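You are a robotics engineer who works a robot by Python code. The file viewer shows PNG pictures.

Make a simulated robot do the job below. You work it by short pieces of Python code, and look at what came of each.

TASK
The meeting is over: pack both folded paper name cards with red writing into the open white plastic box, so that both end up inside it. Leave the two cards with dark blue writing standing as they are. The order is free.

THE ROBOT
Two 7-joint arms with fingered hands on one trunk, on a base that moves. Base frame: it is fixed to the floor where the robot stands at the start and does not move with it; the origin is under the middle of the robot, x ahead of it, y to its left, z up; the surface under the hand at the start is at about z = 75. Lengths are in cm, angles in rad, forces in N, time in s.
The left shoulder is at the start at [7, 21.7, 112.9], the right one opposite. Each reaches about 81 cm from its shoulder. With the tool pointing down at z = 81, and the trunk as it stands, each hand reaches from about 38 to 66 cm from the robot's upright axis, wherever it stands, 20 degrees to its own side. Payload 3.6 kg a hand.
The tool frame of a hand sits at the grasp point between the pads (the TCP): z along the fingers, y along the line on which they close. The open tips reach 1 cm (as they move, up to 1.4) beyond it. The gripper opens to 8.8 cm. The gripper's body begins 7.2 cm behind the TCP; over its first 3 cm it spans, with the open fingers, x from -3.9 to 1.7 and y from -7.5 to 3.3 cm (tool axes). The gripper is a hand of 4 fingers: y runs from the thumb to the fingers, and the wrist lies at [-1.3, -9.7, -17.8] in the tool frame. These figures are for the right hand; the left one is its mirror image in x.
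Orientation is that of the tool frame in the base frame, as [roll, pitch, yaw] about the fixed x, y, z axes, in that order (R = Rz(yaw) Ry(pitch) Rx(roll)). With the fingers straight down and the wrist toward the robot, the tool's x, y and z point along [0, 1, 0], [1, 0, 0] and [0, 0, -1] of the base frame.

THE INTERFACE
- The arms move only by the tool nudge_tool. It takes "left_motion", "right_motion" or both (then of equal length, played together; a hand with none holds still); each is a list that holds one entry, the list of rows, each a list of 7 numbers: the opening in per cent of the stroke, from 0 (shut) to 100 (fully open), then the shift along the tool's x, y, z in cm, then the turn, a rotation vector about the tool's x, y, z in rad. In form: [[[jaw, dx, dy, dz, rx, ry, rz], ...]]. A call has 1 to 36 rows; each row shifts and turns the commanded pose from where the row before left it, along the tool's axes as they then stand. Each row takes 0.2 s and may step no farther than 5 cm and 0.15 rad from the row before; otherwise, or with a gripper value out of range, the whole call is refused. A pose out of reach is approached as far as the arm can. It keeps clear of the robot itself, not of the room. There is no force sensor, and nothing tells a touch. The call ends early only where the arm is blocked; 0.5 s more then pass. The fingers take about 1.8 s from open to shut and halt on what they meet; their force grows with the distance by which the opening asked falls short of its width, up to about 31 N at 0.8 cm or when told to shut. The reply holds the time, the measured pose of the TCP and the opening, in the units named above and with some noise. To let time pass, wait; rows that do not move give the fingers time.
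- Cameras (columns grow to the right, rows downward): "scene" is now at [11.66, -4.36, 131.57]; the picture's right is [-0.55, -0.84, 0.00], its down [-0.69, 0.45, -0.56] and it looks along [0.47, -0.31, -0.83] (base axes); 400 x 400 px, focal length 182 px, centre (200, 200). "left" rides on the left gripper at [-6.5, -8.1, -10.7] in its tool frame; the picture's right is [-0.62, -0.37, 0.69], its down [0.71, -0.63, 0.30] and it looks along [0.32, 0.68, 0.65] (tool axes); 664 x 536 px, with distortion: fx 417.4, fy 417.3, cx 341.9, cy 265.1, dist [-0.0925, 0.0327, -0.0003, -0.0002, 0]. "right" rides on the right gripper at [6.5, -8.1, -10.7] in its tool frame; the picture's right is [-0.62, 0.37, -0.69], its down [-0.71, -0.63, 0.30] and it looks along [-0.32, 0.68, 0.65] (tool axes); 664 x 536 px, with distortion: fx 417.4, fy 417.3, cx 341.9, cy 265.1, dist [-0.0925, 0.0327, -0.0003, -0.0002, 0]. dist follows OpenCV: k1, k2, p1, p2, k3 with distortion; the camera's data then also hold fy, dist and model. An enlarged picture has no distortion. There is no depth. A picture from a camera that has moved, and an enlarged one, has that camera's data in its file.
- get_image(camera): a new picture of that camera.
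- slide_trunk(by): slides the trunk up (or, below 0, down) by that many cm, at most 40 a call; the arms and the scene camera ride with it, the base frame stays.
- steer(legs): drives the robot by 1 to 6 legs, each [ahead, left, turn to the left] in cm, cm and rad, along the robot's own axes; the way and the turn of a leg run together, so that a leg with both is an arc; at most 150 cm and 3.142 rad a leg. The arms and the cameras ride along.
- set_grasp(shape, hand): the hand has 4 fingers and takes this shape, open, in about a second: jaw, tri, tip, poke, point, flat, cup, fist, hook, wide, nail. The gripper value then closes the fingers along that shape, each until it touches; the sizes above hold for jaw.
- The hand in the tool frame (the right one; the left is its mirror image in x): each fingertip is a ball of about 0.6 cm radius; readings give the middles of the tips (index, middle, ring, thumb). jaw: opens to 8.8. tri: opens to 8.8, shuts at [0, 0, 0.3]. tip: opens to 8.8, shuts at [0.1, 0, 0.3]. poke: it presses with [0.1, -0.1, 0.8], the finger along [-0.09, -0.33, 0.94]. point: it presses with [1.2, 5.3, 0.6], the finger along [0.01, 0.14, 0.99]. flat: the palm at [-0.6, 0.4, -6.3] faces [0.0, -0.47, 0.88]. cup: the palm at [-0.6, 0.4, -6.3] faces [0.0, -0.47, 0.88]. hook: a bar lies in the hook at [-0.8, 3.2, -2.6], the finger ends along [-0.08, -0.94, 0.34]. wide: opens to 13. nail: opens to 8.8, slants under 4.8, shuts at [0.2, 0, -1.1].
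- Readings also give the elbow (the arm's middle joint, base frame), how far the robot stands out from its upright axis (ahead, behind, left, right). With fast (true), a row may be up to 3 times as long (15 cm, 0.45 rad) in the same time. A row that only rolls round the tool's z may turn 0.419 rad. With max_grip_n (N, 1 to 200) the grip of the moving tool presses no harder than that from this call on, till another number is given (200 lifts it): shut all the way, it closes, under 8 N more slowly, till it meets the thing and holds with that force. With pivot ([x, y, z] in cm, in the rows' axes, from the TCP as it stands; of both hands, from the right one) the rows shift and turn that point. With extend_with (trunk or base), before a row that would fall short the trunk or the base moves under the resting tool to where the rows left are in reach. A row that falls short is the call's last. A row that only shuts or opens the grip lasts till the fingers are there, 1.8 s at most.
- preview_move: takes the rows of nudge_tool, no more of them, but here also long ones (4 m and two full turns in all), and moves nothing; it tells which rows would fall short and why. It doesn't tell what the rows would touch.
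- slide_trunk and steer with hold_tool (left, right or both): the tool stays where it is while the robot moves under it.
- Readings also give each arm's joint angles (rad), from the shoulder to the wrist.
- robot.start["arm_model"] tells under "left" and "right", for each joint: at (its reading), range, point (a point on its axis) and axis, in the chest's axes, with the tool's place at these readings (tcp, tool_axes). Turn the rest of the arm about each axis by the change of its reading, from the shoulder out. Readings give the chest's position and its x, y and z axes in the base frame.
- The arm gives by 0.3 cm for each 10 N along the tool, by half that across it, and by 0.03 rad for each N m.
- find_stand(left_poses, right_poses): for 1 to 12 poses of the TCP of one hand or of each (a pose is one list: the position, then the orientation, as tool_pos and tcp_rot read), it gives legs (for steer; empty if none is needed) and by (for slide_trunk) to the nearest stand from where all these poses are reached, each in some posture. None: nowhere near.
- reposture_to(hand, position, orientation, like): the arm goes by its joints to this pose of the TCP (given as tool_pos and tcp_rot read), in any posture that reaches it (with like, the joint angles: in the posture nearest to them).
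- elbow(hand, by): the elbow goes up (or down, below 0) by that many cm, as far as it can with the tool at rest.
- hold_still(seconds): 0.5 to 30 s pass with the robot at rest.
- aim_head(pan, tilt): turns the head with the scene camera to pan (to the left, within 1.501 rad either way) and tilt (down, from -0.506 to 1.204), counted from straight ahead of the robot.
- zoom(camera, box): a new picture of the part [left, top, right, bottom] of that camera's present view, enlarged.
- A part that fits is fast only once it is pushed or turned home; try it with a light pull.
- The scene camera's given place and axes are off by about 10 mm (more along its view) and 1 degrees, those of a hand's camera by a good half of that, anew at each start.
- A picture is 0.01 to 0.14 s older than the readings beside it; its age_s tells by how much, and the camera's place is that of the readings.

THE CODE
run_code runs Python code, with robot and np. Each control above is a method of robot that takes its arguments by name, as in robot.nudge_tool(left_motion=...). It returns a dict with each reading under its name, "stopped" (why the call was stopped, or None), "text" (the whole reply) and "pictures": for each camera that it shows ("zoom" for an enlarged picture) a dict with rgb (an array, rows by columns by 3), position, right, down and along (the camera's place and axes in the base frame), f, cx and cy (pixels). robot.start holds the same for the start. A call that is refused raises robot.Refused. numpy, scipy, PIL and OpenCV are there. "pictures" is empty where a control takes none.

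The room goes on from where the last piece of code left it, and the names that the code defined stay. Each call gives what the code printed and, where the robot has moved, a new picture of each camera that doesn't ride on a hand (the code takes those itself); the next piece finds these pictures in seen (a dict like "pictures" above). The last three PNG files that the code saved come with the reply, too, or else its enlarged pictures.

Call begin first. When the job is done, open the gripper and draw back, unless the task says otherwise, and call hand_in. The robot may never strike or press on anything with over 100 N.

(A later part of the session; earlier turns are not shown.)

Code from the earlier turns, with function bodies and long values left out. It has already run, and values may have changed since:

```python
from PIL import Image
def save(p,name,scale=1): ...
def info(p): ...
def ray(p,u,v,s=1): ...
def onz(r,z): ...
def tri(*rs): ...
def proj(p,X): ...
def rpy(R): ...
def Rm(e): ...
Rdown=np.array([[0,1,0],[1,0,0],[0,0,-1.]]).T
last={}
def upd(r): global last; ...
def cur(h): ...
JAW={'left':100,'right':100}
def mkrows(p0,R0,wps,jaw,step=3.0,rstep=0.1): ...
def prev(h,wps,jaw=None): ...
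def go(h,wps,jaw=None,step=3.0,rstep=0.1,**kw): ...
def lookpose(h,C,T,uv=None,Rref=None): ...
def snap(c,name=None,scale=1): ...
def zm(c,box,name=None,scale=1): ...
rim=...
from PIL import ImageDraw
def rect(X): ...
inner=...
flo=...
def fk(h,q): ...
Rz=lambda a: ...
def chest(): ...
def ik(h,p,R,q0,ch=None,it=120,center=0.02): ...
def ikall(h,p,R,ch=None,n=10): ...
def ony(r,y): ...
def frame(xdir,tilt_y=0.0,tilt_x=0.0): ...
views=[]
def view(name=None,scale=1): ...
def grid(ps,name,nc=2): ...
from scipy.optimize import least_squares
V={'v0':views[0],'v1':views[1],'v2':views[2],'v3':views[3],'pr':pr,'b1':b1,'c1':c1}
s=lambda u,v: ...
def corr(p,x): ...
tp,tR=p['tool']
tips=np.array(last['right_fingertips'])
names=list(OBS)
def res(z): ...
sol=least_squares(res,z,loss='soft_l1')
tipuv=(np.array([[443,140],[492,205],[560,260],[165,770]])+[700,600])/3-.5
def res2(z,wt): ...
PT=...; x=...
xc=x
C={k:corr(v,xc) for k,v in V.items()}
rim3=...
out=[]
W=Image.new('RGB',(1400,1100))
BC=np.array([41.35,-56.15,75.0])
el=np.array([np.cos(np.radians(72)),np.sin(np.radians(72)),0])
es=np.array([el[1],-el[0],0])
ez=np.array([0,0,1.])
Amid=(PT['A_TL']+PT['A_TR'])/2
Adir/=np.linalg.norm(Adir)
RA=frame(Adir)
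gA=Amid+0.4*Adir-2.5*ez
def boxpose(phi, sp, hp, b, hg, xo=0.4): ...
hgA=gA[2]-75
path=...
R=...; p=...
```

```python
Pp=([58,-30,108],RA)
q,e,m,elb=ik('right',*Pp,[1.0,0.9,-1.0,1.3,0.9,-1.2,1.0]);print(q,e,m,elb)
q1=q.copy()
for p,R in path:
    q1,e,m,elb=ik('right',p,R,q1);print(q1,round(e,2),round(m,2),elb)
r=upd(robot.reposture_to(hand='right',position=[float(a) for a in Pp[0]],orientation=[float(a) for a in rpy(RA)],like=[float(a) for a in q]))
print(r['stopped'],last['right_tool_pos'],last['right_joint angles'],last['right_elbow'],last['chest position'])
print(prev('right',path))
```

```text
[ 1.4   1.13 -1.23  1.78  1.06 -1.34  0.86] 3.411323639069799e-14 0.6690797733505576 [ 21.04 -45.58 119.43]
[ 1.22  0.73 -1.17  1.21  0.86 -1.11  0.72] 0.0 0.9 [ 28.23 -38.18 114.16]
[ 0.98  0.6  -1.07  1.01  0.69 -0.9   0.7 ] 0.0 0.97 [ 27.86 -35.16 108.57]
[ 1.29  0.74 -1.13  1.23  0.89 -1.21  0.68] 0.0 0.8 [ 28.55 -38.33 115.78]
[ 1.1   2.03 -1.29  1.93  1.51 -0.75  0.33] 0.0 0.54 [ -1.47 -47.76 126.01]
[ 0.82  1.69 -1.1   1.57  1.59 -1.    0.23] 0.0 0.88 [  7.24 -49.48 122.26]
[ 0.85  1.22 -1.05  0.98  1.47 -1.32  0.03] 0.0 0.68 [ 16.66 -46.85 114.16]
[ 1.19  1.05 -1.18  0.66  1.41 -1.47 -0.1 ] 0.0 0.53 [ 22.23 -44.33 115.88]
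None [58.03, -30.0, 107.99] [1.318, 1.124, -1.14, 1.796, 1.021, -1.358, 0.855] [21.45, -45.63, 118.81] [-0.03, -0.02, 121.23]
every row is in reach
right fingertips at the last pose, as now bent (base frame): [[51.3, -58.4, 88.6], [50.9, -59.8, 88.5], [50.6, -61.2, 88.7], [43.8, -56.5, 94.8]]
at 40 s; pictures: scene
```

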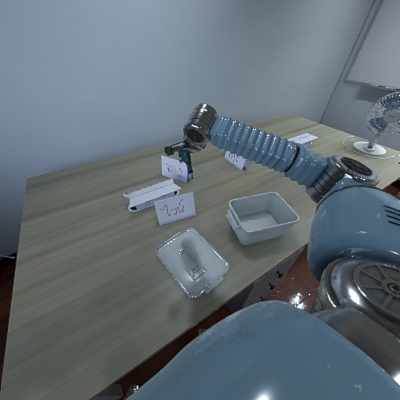

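```python
go('right',[(gA+12*ez,RA)],jaw=60)
go('right',[(gA+5*ez,RA)],step=2)
upd(robot.aim_head(pan=-0.6,tilt=0.7))
def overlay(p,polys,name,s=1.6):
    im=Image.fromarray(p['rgb']).resize((int(p['rgb'].shape[1]*s),int(p['rgb'].shape[0]*s)),Image.LANCZOS);d=ImageDraw.Draw(im)
    for X in polys:
        X=np.array(X);X=np.vstack([np.linspace(X[i],X[i+1],8) for i in range(len(X)-1)])
        q=(proj(p,X)+.5)*s;d.line([tuple(a) for a in q],fill='lime')
    im.save(name)
v=view();overlay(corr(v,xc),[[PT[n] for n in ('A_TL','A_TR','A_BR','A_BL','A_TL')]],'o.png')
z=zm('scene',[140,140,240,240],'z.png',2)
print(last['right_fingertips'],last['right_width'])
```

```text
right at [ 68.65 -28.38  97.09] err [ 0.02  0.14 -0.03] rot err 0.005 w 5.24 elbow [28.35, -38.5, 114.6] q [1.232, 0.738, -1.211, 1.213, 0.881, -1.094, 0.731] chest [0.09, 0.0, 121.22]
right at [ 68.49 -28.52  89.98] err [-0.14 -0.   -0.14] rot err 0.003 w 5.26 elbow [28.36, -37.58, 112.63] q [1.141, 0.705, -1.267, 1.133, 0.834, -0.946, 0.773] chest [0.04, -0.0, 121.44]
[[0.47, 3.16, 0.36], [-0.87, 3.23, 0.27], [-2.26, 3.36, 0.04], [0.04, -3.31, 0.28]] 5.26
at 44 s; pictures: scene, o.png, z.png
```

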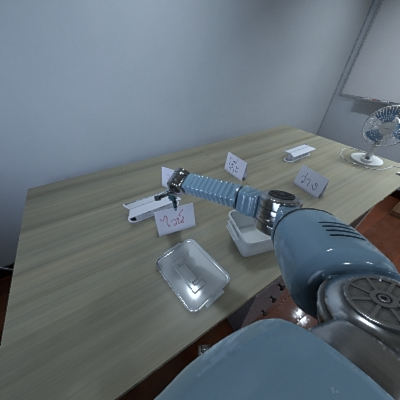

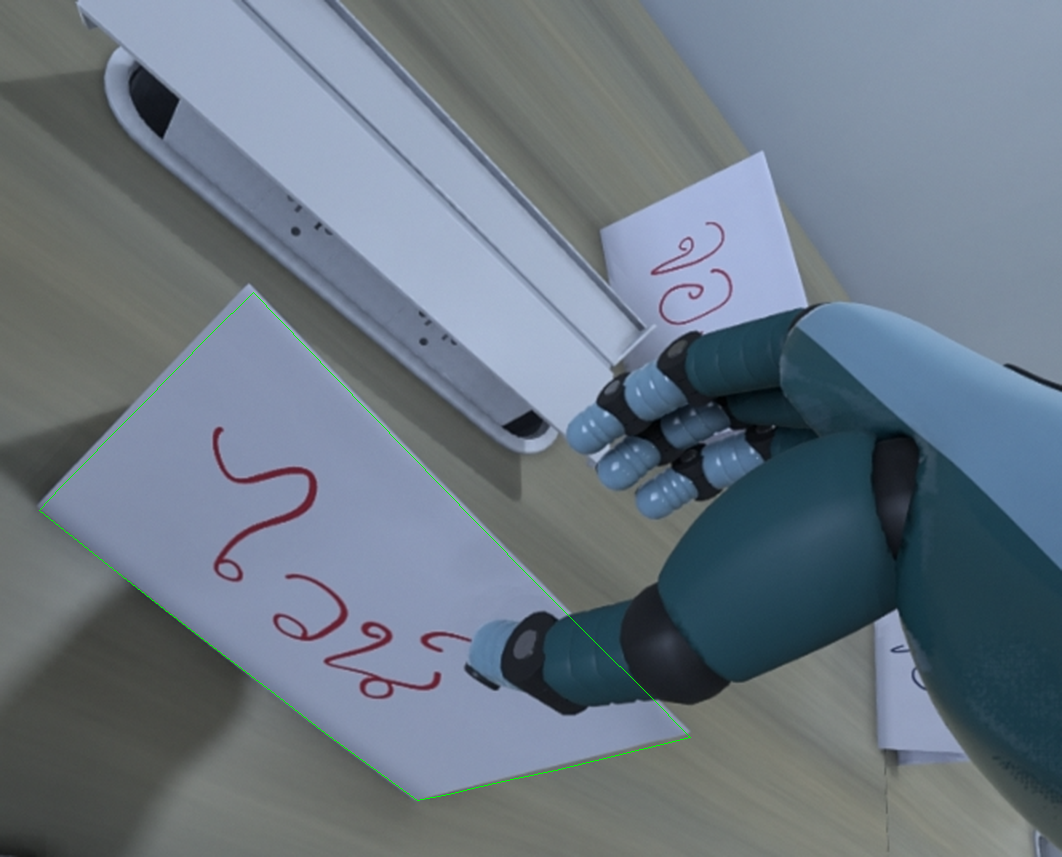

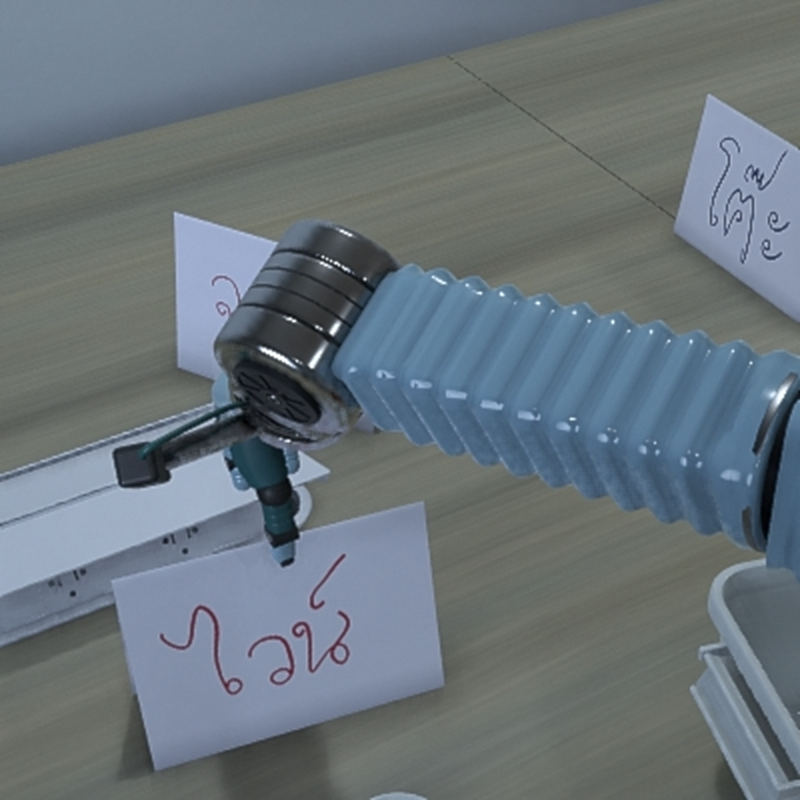

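```python
go('right',[(gA,RA)],step=1.2)
def grip(h,j,n=1,**kw):
    JAW[h]=j
    r=upd(robot.nudge_tool(**{h+'_motion':[[[j,0,0,0,0,0,0]]*n]},**kw));print('width',r[h+'_width'],r[h+'_fingertips'],r['stopped']);return r
grip('right',30)
grip('right',0,n=3,max_grip_n=5)
upd(robot.hold_still(seconds=1.0));print(last['right_width'],last['right_fingertips'],last['right_tool_pos'])
v=view();overlay(corr(v,xc),[[PT[n] for n in ('A_TL','A_TR','A_BR','A_BL','A_TL')]],'o.png')
z=zm('scene',[140,160,240,260],'z.png',2)
```

```text
right at [ 68.66 -28.57  85.27] err [ 0.03 -0.05  0.15] rot err 0.008 w 5.26 elbow [28.56, -36.21, 110.9] q [1.075, 0.639, -1.271, 1.014, 0.799, -0.836, 0.775] chest [0.03, -0.0, 121.44]
width 2.67 [[0.61, 1.8, 0.28], [-0.88, 1.89, 0.28], [-2.33, 2.01, 0.07], [0.03, -1.79, 0.26]] None
width 0.0 [[0.57, 0.46, 0.38], [-0.87, 0.28, 0.42], [-2.33, -0.13, -0.01], [-0.05, -0.69, 0.36]] None
0.0 [[0.57, 0.46, 0.38], [-0.98, 0.2, 0.5], [-2.31, -0.14, -0.01], [-0.06, -0.6, 0.45]] [68.51, -28.53, 85.09]
at 51 s; pictures: scene, o.png, z.png
```

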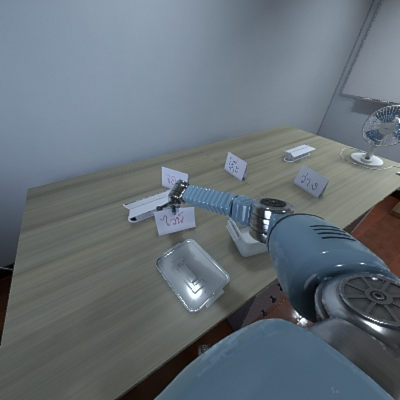

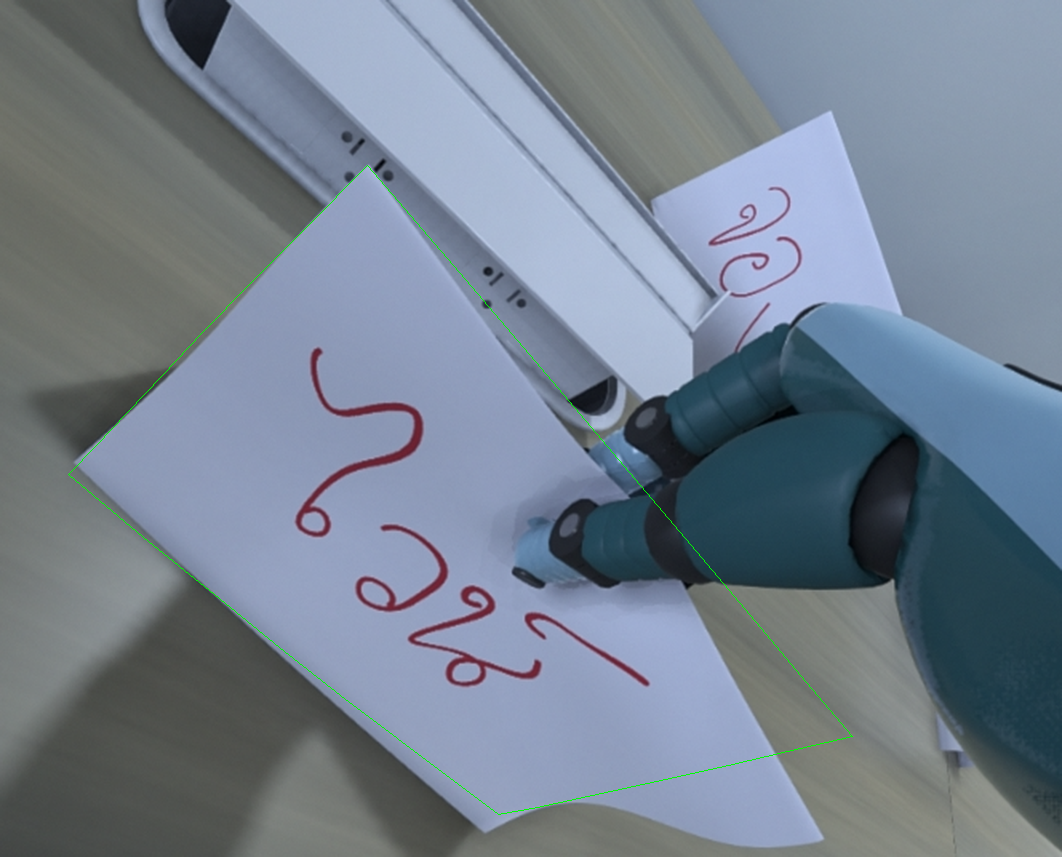

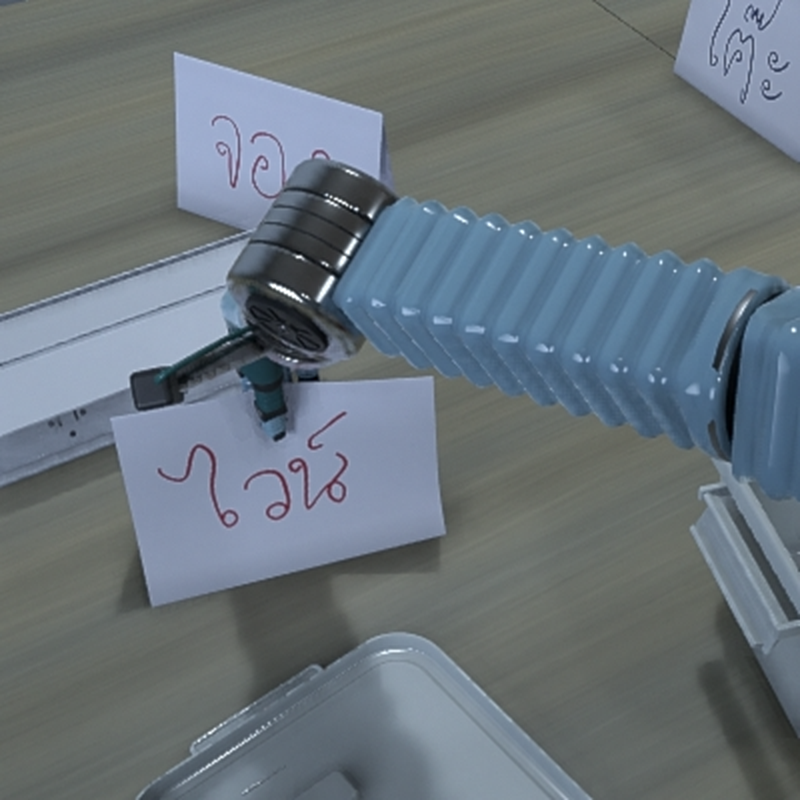

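```python
grip('right',8);v=view('a1.png',1.2)
grip('right',45);v=view();overlay(corr(v,xc),[[PT[n] for n in ('A_TL','A_TR','A_BR','A_BL','A_TL')]],'o.png')
z=zm('scene',[140,160,240,260],'z.png',2)
```

```text
width 0.75 [[0.46, 0.97, 0.37], [-0.88, 0.96, 0.42], [-2.26, 0.98, -0.08], [-0.02, -1.16, 0.2]] None
width 3.78 [[0.48, 2.62, 0.29], [-0.92, 2.65, 0.42], [-2.31, 2.57, 0.05], [-0.02, -2.61, 0.34]] None
at 54 s; pictures: scene, a1.png, o.png, z.png
```

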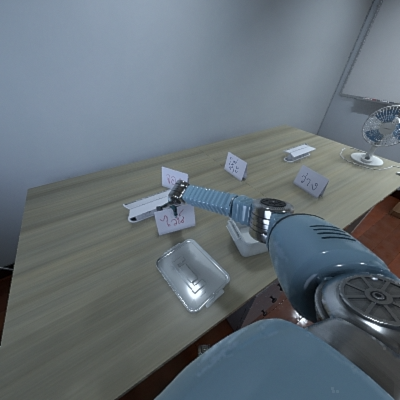

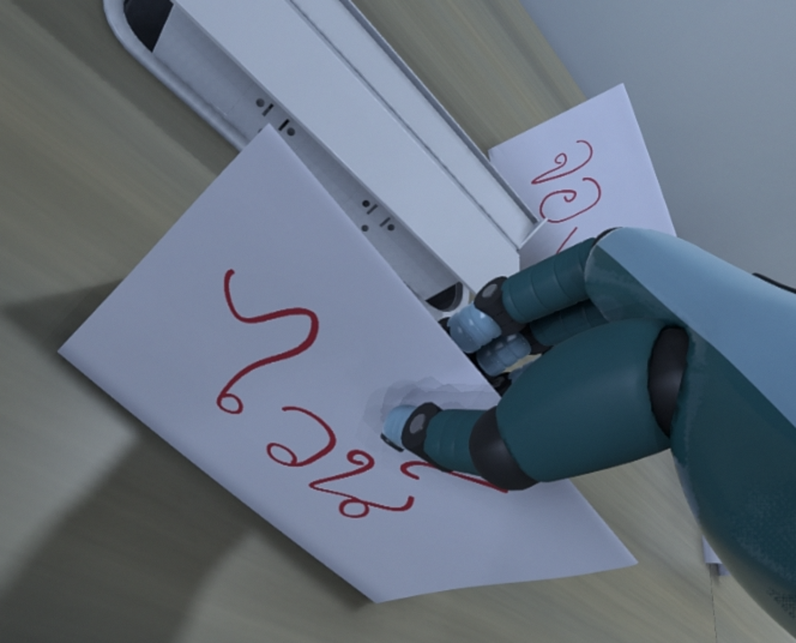

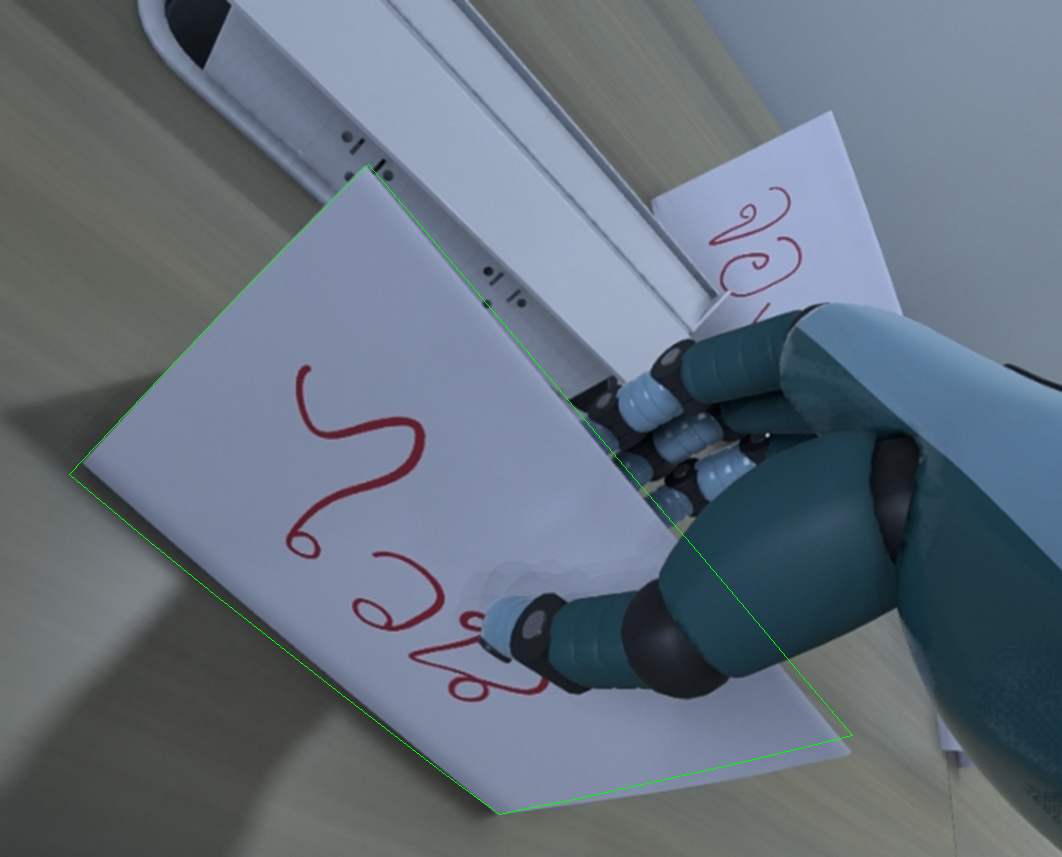

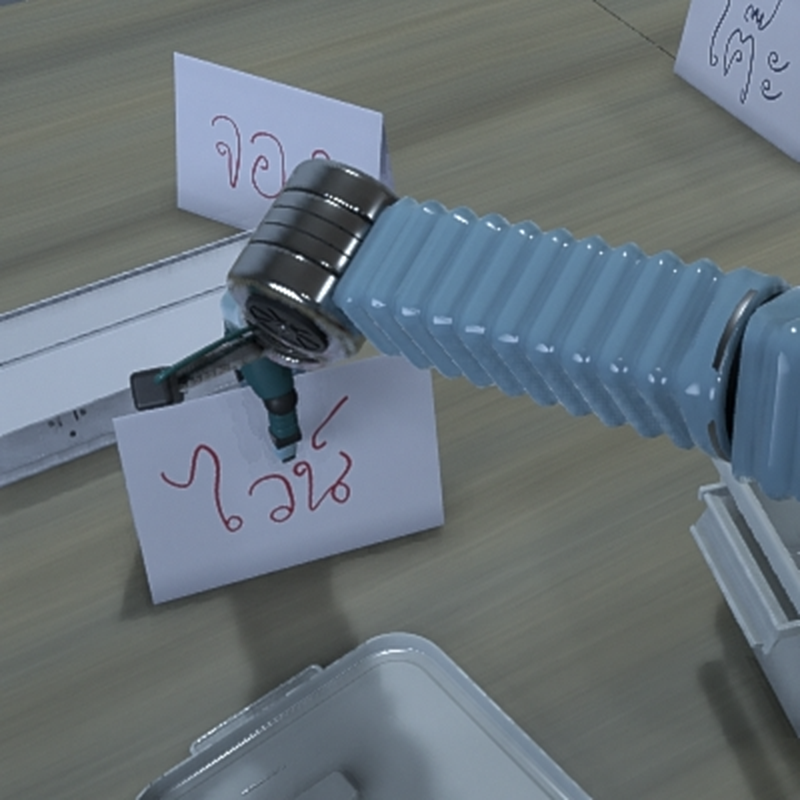

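```python
go('right',[(gA+8*ez,RA)],step=2)
r=upd(robot.set_grasp(shape='tri',hand='right'));print(r['right_fingertips'],r['right_width'])
grip('right',0,n=2,max_grip_n=3);va=view()
r=upd(robot.set_grasp(shape='tip',hand='right'));print(r['right_fingertips'],r['right_width'])
grip('right',0,n=2,max_grip_n=3);vb=view()
grip('right',50);vc=view()
grid([va,vb,vc],'g.png')
```

```text
right at [ 68.78 -28.47  93.43] err [0.15 0.05 0.31] rot err 0.002 w 3.78 elbow [28.48, -37.83, 113.46] q [1.196, 0.723, -1.258, 1.171, 0.862, -1.011, 0.761] chest [0.02, 0.04, 121.16]
[[0.69, 4.68, 0.32], [-0.65, 5.08, 0.42], [-2.18, -0.62, -4.29], [-0.01, -5.01, 0.08]] 8.71
width 1.46 [[0.78, 4.02, 0.49], [-0.67, 0.33, 0.45], [-2.08, -0.64, -4.7], [0.09, -0.42, 0.34]] None
[[0.13, 4.99, 0.22], [-0.72, -0.52, -3.67], [-2.07, -0.58, -4.62], [0.03, -4.56, 0.3]] 8.26
width 0.0 [[0.06, 0.32, 0.2], [-0.84, -0.22, -4.21], [-2.03, -0.61, -4.9], [0.01, -0.64, 0.31]] None
width 4.19 [[0.05, 2.83, 0.28], [-0.84, -0.24, -3.99], [-2.18, -0.58, -4.65], [0.02, -2.86, 0.34]] None
at 71 s; pictures: scene, g.png
```

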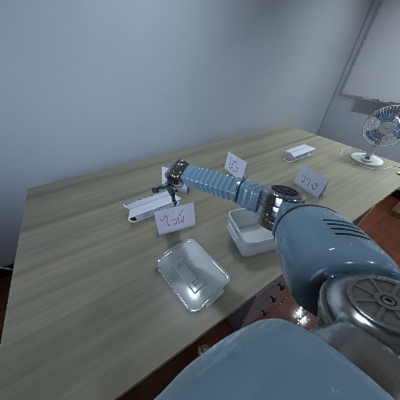

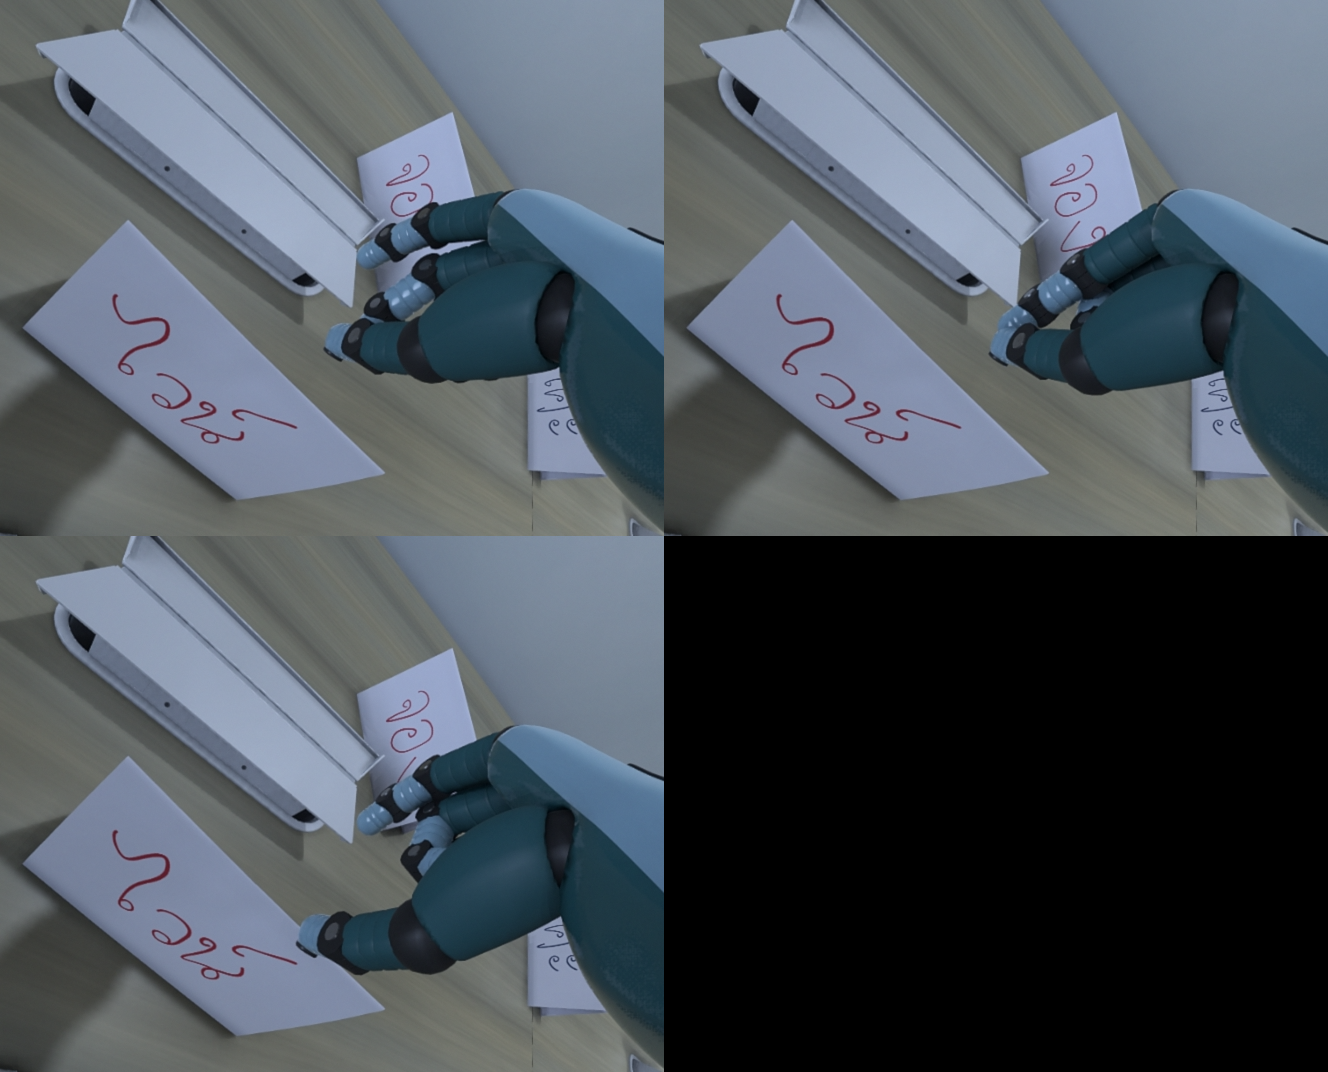

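```python
cv=corr(vc,xc)
TL=onz(ray(cv,128,221),87.63);TR=onz(ray(cv,385,473),87.63);print(TL,TR,np.linalg.norm(TL-TR),onz(ray(cv,23,328),75),onz(ray(cv,237,499),75))
Amid=(TL+TR)/2;Adir=(TL-TR)/np.linalg.norm(TL-TR);RA=frame(Adir);gA=Amid-1.8*ez;print(gA)
go('right',[(gA+3.5*ez,RA)],step=1.5)
go('right',[(gA,RA)],step=1.0)
grip('right',20,max_grip_n=5)
grip('right',0,n=3,max_grip_n=5)
va=view()
go('right',[(gA+4*ez,RA)],step=0.8)
vb=view();print(last['right_fingertips'])
grid([va,vb],'g.png')
z=zm('scene',[140,150,240,250],'z.png',2)
```

```text
[ 70.31 -20.12  87.63] [ 66.16 -37.42  87.63] 17.795466780400478 [ 67.82 -19.54  75.  ] [ 63.76 -36.86  75.  ]
[ 68.24 -28.77  85.83]
right at [ 68.19 -28.79  89.16] err [-0.05 -0.02 -0.17] rot err 0.006 w 4.2 elbow [28.16, -37.55, 112.17] q [1.129, 0.703, -1.269, 1.136, 0.806, -0.948, 0.819] chest [0.02, 0.04, 121.16]
right at [ 68.22 -28.79  85.8 ] err [-0.02 -0.02 -0.03] rot err 0.006 w 4.2 elbow [28.6, -36.59, 111.17] q [1.084, 0.66, -1.274, 1.056, 0.78, -0.878, 0.819] chest [0.02, 0.04, 121.16]
width 1.9 [[-0.05, 1.47, 0.27], [-0.71, -0.34, -4.0], [-2.18, -0.58, -4.65], [0.0, -1.47, 0.18]] None
width 0.0 [[0.21, 0.69, 0.5], [-0.71, -0.34, -4.0], [-2.18, -0.58, -4.65], [-0.01, -0.51, 0.36]] None
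right at [ 68.25 -28.85  89.8 ] err [ 0.01 -0.08 -0.03] rot err 0.005 w 0.0 elbow [27.92, -37.36, 112.45] q [1.141, 0.714, -1.274, 1.145, 0.822, -0.951, 0.805] chest [-0.0, 0.04, 121.18]
[[0.29, 0.58, 0.43], [-0.67, -0.18, -4.83], [-2.07, -0.36, -5.39], [0.12, -0.55, 0.4]]
at 79 s; pictures: scene, g.png, z.png
```

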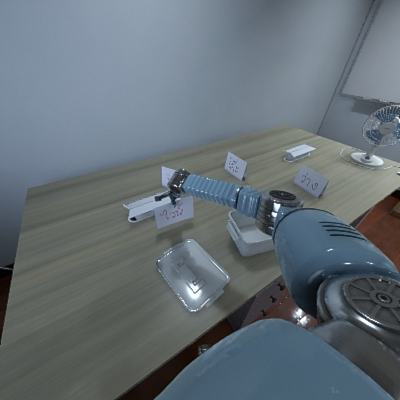

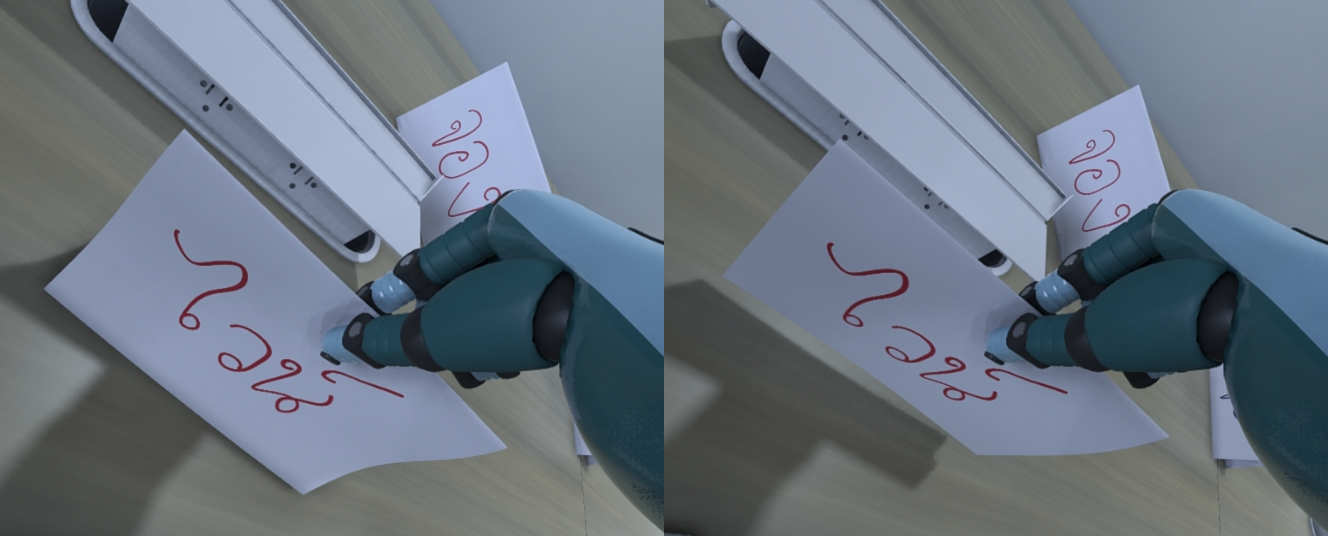

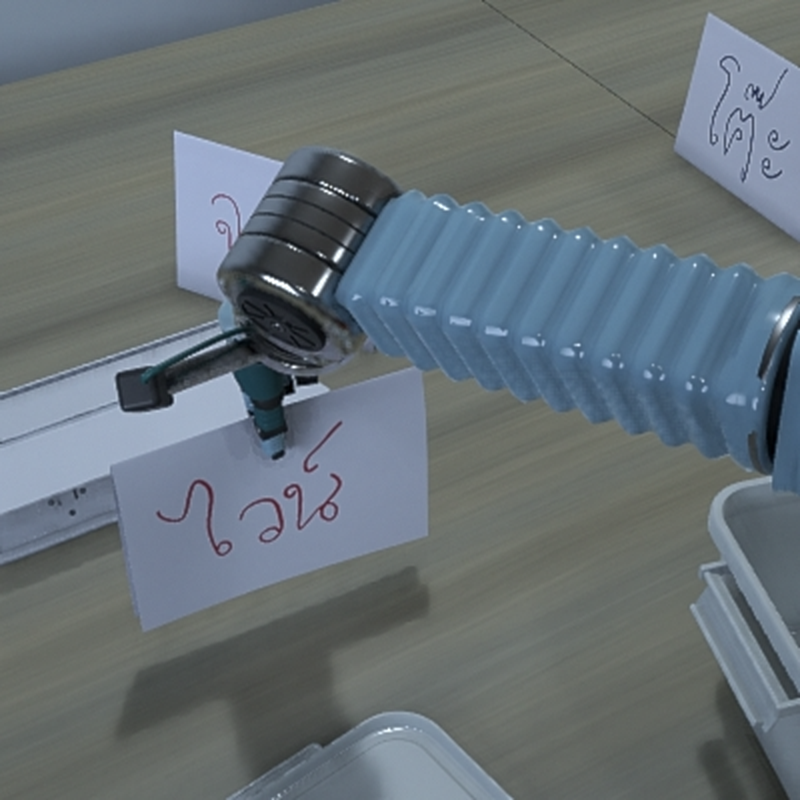

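```python
hgA=10.9
go('right',[(gA+17*ez,RA)],step=1.5)
Pa=boxpose(0,0.0,17,0.0,hgA,xo=0.0);print(Pa[0])
go('right',[Pa],step=1.5)
va=view('a.png',1.3)
for C_ in ([54,-12,110],[56,-5,108]):
    PL=lookpose('left',C_,[42,-56,84],uv=(520,260),Rref=Rz(-1.7)@Rdown);print(PL)
    for o in ikall('left',*PL,n=10):print(o)
```

```text
right at [ 68.1  -28.73 102.98] err [-0.14  0.04  0.15] rot err 0.010 w 0.0 elbow [28.46, -39.14, 116.78] q [1.312, 0.775, -1.189, 1.274, 0.922, -1.201, 0.73] chest [0.01, 0.09, 121.37]
[ 41.35 -56.15 102.9 ]
right at [ 41.28 -56.07 103.07] err [-0.07  0.08  0.17] rot err 0.010 w 0.0 elbow [0.15, -48.6, 125.38] q [1.145, 1.955, -1.279, 1.85, 1.501, -0.81, 0.311] chest [-0.05, -0.11, 121.23]
(array([ 56.57, -25.57, 104.39]), array([[ 0.96, -0.17, -0.21],
       [-0.26, -0.84, -0.48],
       [-0.1 ,  0.51, -0.85]]))
(array([ 58.42, -19.03, 103.58]), array([[ 0.96, -0.16, -0.23],
       [-0.27, -0.79, -0.55],
       [-0.09,  0.59, -0.8 ]]))
at 87 s; pictures: scene, a.png
```

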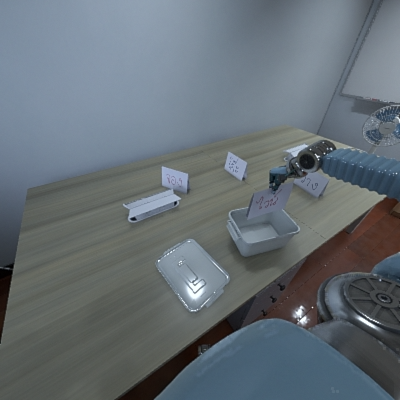

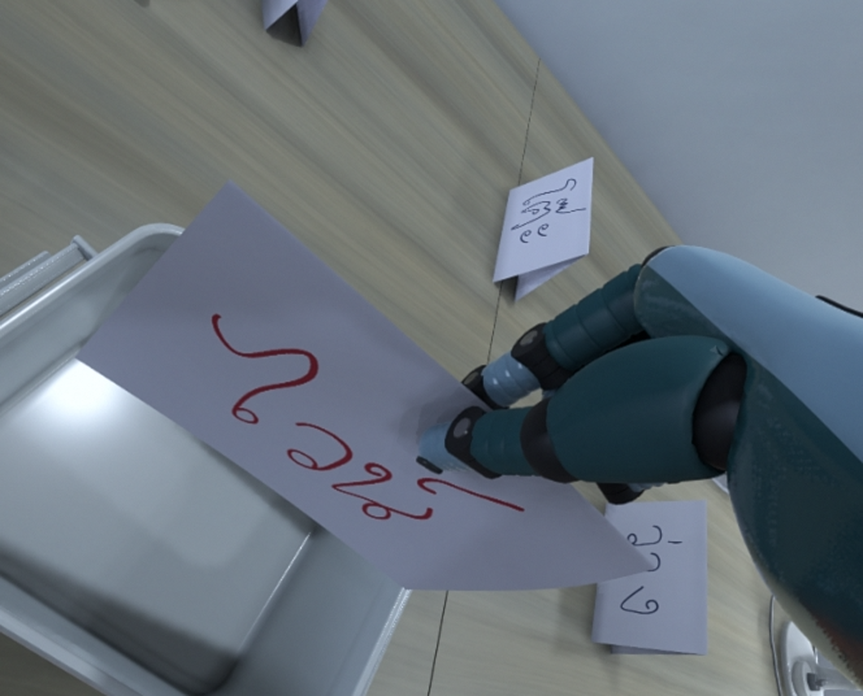

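```python
z=zm('scene',[215,160,315,260],'z.png',2.5)
def cardfit(v,uvs,s=1):
    cv=corr(v,xc);rs=[ray(cv,*uv,s) for uv in uvs]  # TL,TR,BR,BL
    tp,tR=v['tool']
    def f(t):
        X=[o+d*a for (o,d),a in zip(rs,t)];n=np.linalg.norm
        rid=(X[0]+X[1])/2
        return [n(X[0]-X[1])-17.8,n(X[2]-X[3])-17.8,n(X[0]-X[3])-12.95,n(X[1]-X[2])-12.95,n(X[0]-X[2])-22.0,n(X[1]-X[3])-22.0,2*((rid-tp)@tR[:,1])]
    so=least_squares(f,[14,20,25,22]);X=np.array([o+d*a for (o,d),a in zip(rs,so.x)])
    print('res',so.fun);return X,(X-tp)@tR
X,Xt=cardfit(va,[(230,180),(655,567),(405,590),(77,357)],1.3);print(Xt)
```

```text
res [ 0.01  0.07 -0.05 -0.   -0.04  0.08 -0.09]
[[ 8.83 -1.23 -1.59]
 [-8.81  1.15 -1.46]
 [-8.75  0.38 11.46]
 [ 9.04 -1.33 11.3 ]]
at 87 s; pictures: z.png
```

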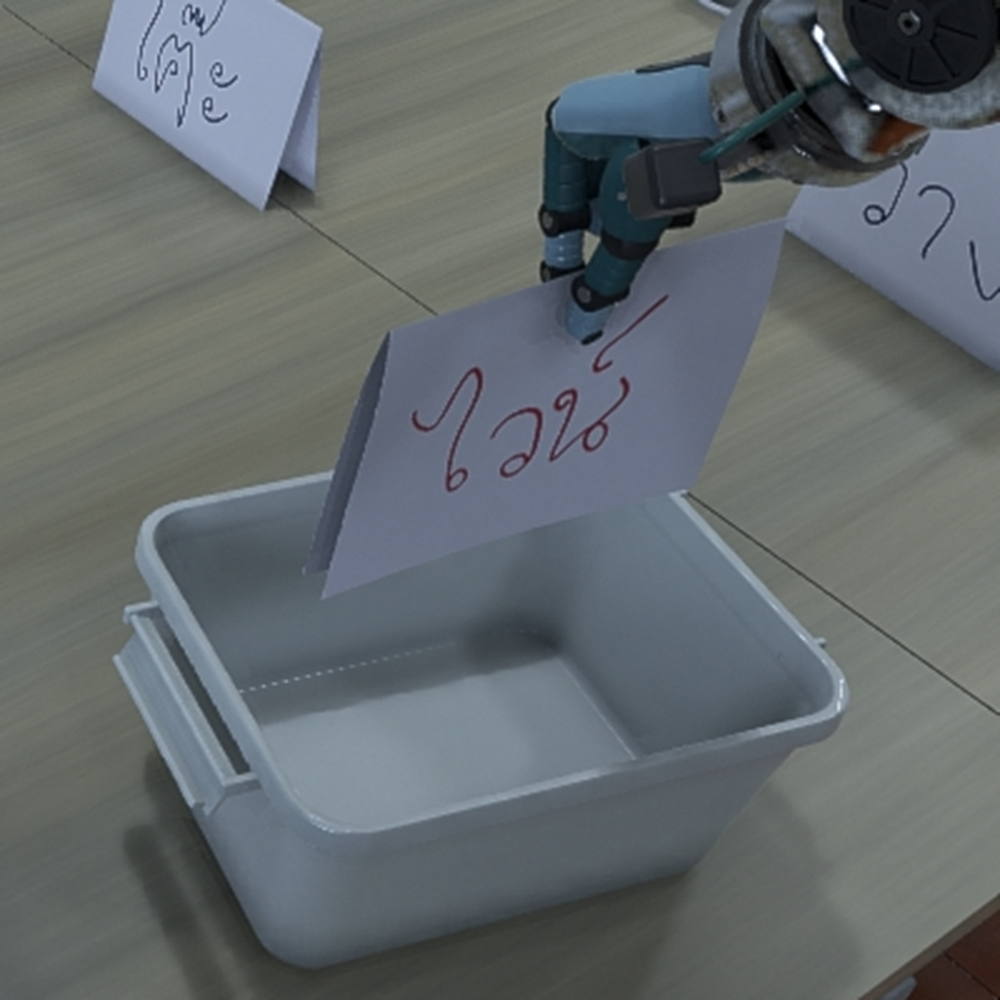

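```python
def cpose(phi,sp,hp,yaw,bt,lo=0.0):
    R=frame(el,0,phi)@Rz(-yaw)
    return BC+sp*es+hp*ez+lo*el-R@np.array(bt),R
yawA=-0.115;btA=[0.1,0.2,11.4]
W1=cpose(0.2,-4.5,14,yawA,btA);W2=cpose(0.25,-5.0,4,yawA,btA);W3=cpose(0.3,-5.6,0.7,yawA,btA);W4=cpose(0.6,-5.6,0.4,yawA,btA)
print(prev('right',[W1,W2,W3,W4]))
go('right',[W1],step=1.5,rstep=0.05)
va=view()
go('right',[W2],step=1.2,rstep=0.05)
vb=view()
grid([va,vb],'g.png')
z=zm('scene',[215,170,315,270],'z.png',2.5)
```

```text
every row is in reach
right fingertips at the last pose, as now bent (base frame): [[42.3, -56.2, 84.3], [44.1, -57.8, 89.1], [43.7, -59.1, 89.8], [41.4, -56.0, 85.0]]
right at [ 38.76 -55.48 100.21] err [-0.24 -0.01 -0.  ] rot err 0.004 w 0.0 elbow [1.42, -48.79, 125.18] q [1.086, 1.915, -1.258, 1.833, 1.485, -0.981, 0.431] chest [-0.01, 0.13, 121.23]
right at [ 39.31 -55.54  90.28] err [ 0.25 -0.05  0.18] rot err 0.005 w 0.0 elbow [4.88, -49.6, 123.02] q [0.965, 1.768, -1.395, 1.716, 1.393, -0.785, 0.506] chest [0.02, 0.13, 121.23]
at 93 s; pictures: scene, g.png, z.png
```

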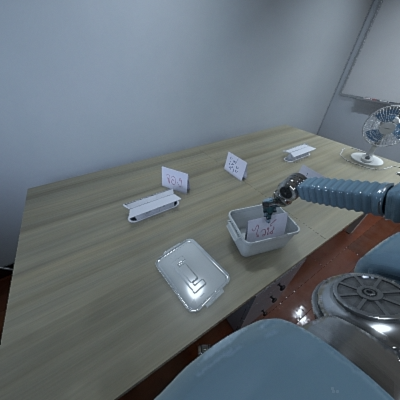

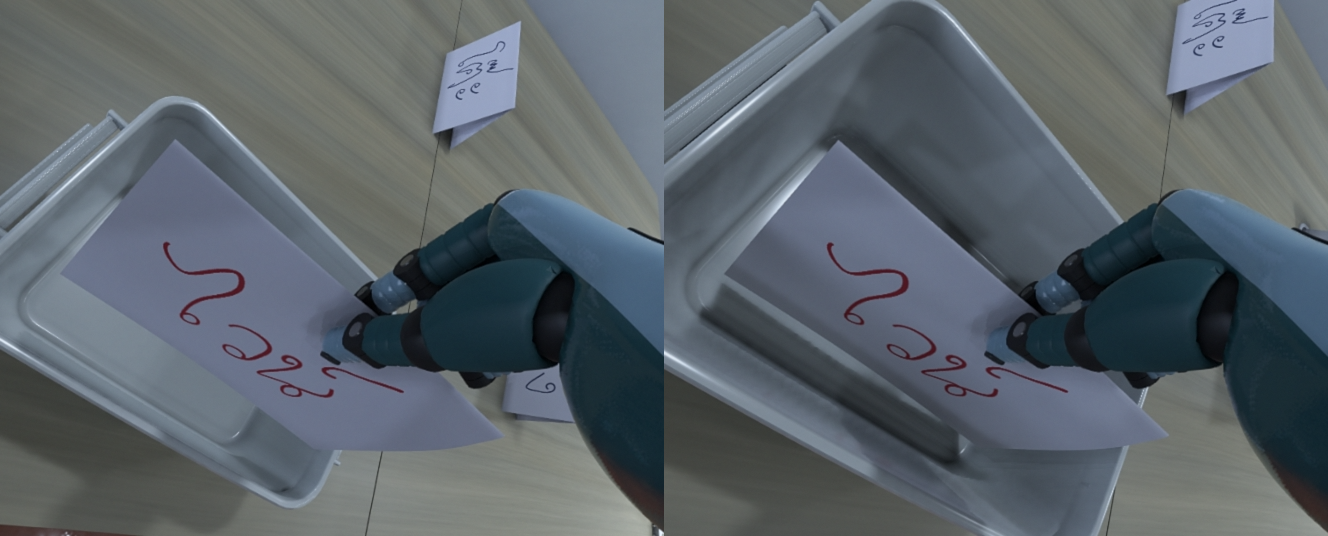

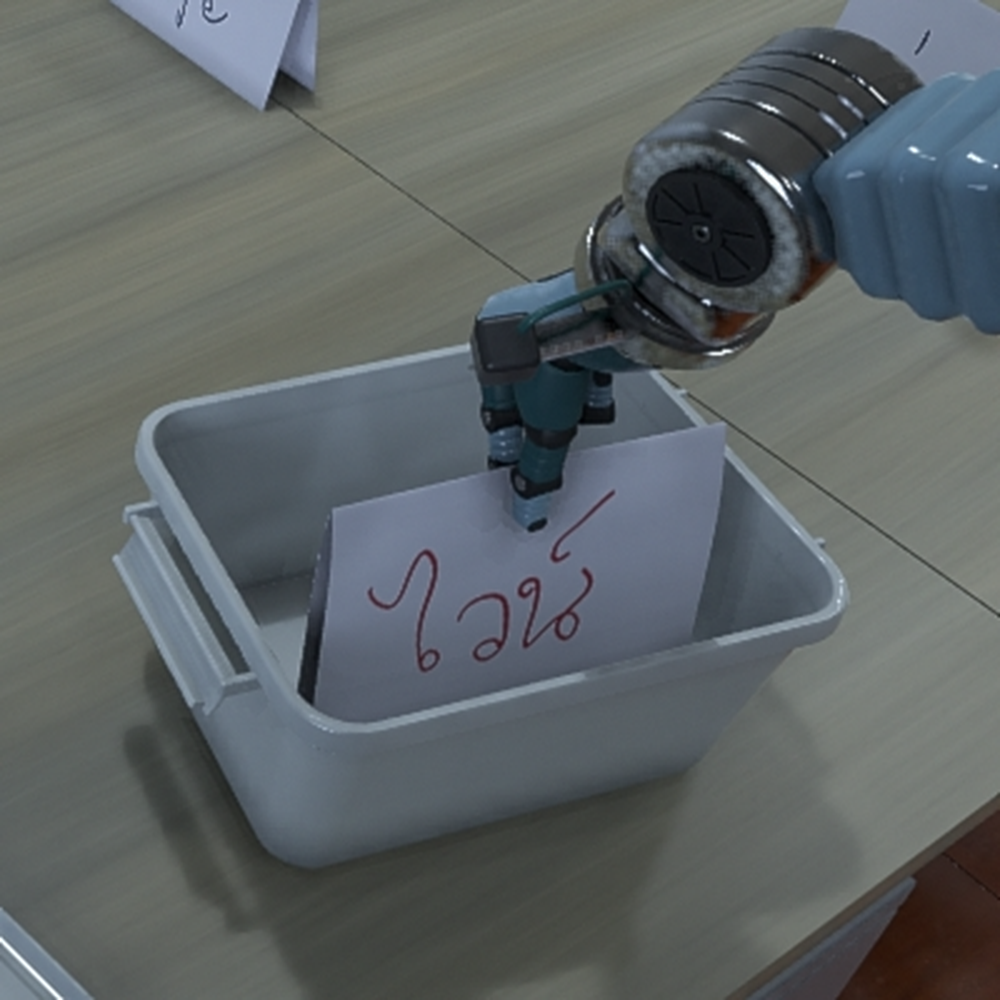

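```python
X,Xt=cardfit(vb,[(838-664,140),(1167-664,436),(981-664,447),(725-664,272)])
print(np.stack([(X-BC)@el,(X-BC)@es,(X-BC)@ez],1))
go('right',[W3],step=0.8,rstep=0.05)
va=view()
W35=cpose(0.45,-5.6,0.5,yawA,btA)
go('right',[W35,W4],step=0.6,rstep=0.04)
vb=view()
grid([va,vb],'g.png')
z=zm('scene',[215,170,315,270],'z.png',2.5)
```

```text
res [-0.08  0.21 -0.02 -0.16 -0.01  0.03 -0.03]
[[ 8.91 -2.18 16.51]
 [-8.8  -1.91 16.3 ]
 [-8.87 -5.21  3.94]
 [ 9.14 -5.12  3.93]]
right at [ 39.1  -55.51  86.65] err [ 0.09 -0.04 -0.  ] rot err 0.003 w 0.0 elbow [7.02, -49.8, 121.62] q [0.923, 1.689, -1.426, 1.628, 1.403, -0.761, 0.482] chest [-0.01, 0.13, 121.23]
right at [ 41.91 -56.44  84.88] err [-0.05 -0.01 -0.05] rot err 0.002 w 0.0 elbow [14.94, -47.77, 116.67] q [0.988, 1.337, -1.353, 1.143, 1.518, -1.164, 0.22] chest [0.01, 0.14, 121.23]
at 97 s; pictures: scene, g.png, z.png
```

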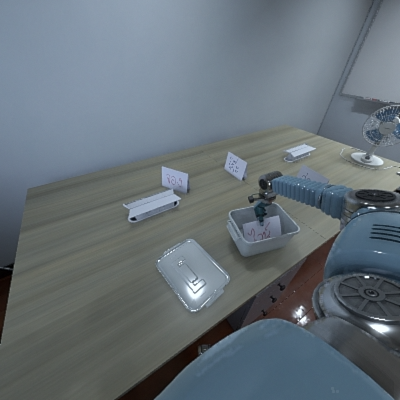

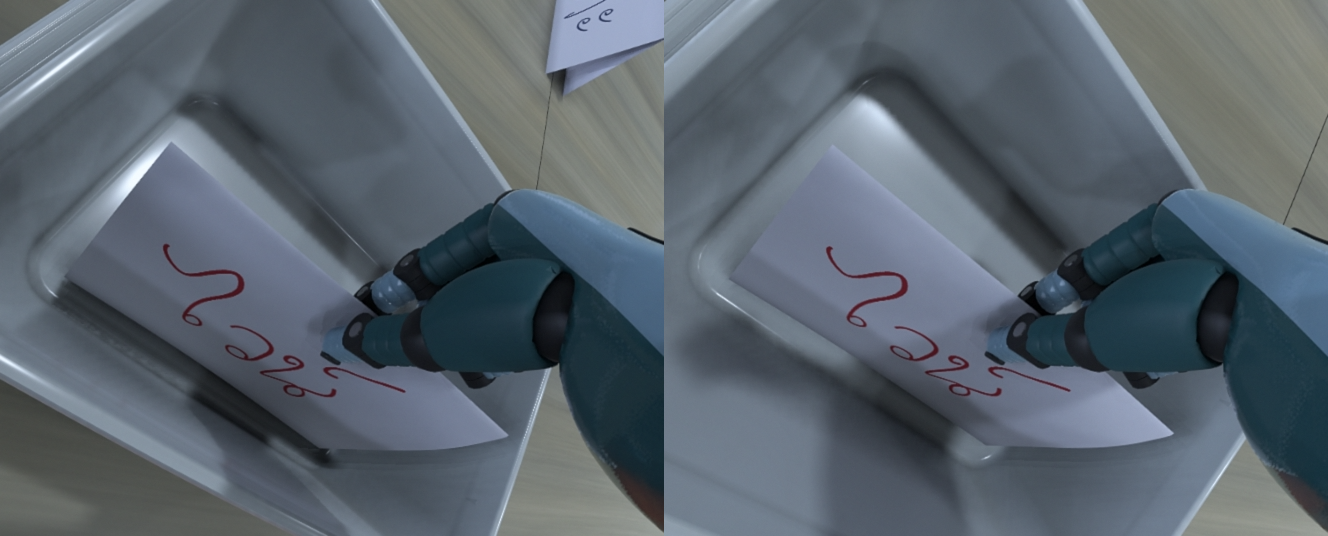

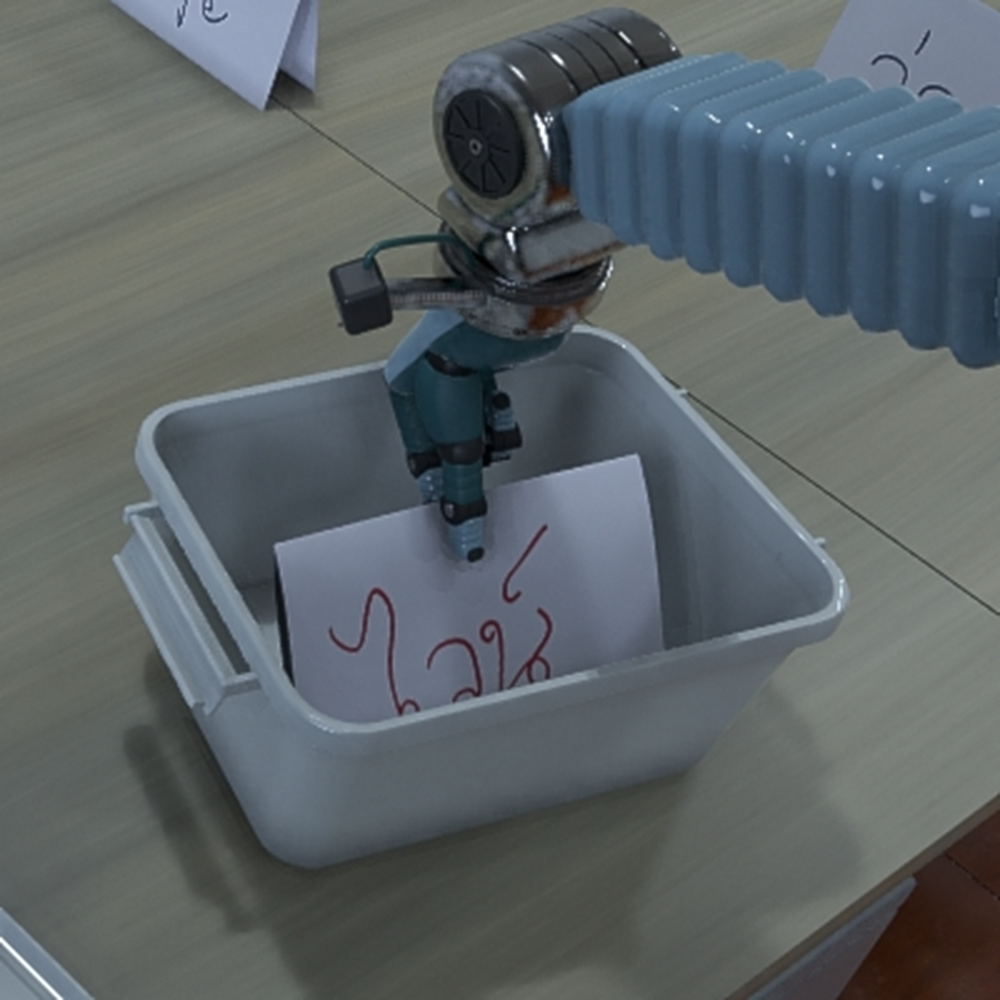

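```python
grip('right',10,max_grip_n=15);grip('right',25)
va=view()
p,R=W4
go('right',[(p-2.0*R[:,2]+0.0*ez,R)],step=0.4)
vb=view()
go('right',[(p-6*R[:,2]+2*ez,R)],step=0.8)
vc=view()
grid([va,vb,vc],'g.png')
z=zm('scene',[215,170,315,270],'z.png',2.5)
```

```text
width 0.99 [[0.15, 1.08, 0.26], [-0.71, -0.23, -4.02], [-2.14, -0.59, -4.64], [-0.01, -1.09, 0.36]] None
width 2.11 [[-0.04, 1.67, 0.32], [-0.66, -0.34, -3.95], [-2.14, -0.59, -4.64], [0.02, -1.63, 0.3]] None
right at [ 43.02 -56.75  86.52] err [-0.01  0.03 -0.06] rot err 0.007 w 2.12 elbow [15.86, -48.14, 116.68] q [1.026, 1.312, -1.33, 1.103, 1.504, -1.225, 0.201] chest [-0.01, 0.15, 121.22]
right at [ 45.23 -57.54  91.9 ] err [ 0.05 -0.07  0.02] rot err 0.005 w 2.12 elbow [16.54, -47.61, 117.64] q [1.133, 1.285, -1.269, 1.049, 1.45, -1.367, 0.169] chest [-0.02, 0.15, 121.23]
at 104 s; pictures: scene, g.png, z.png
```

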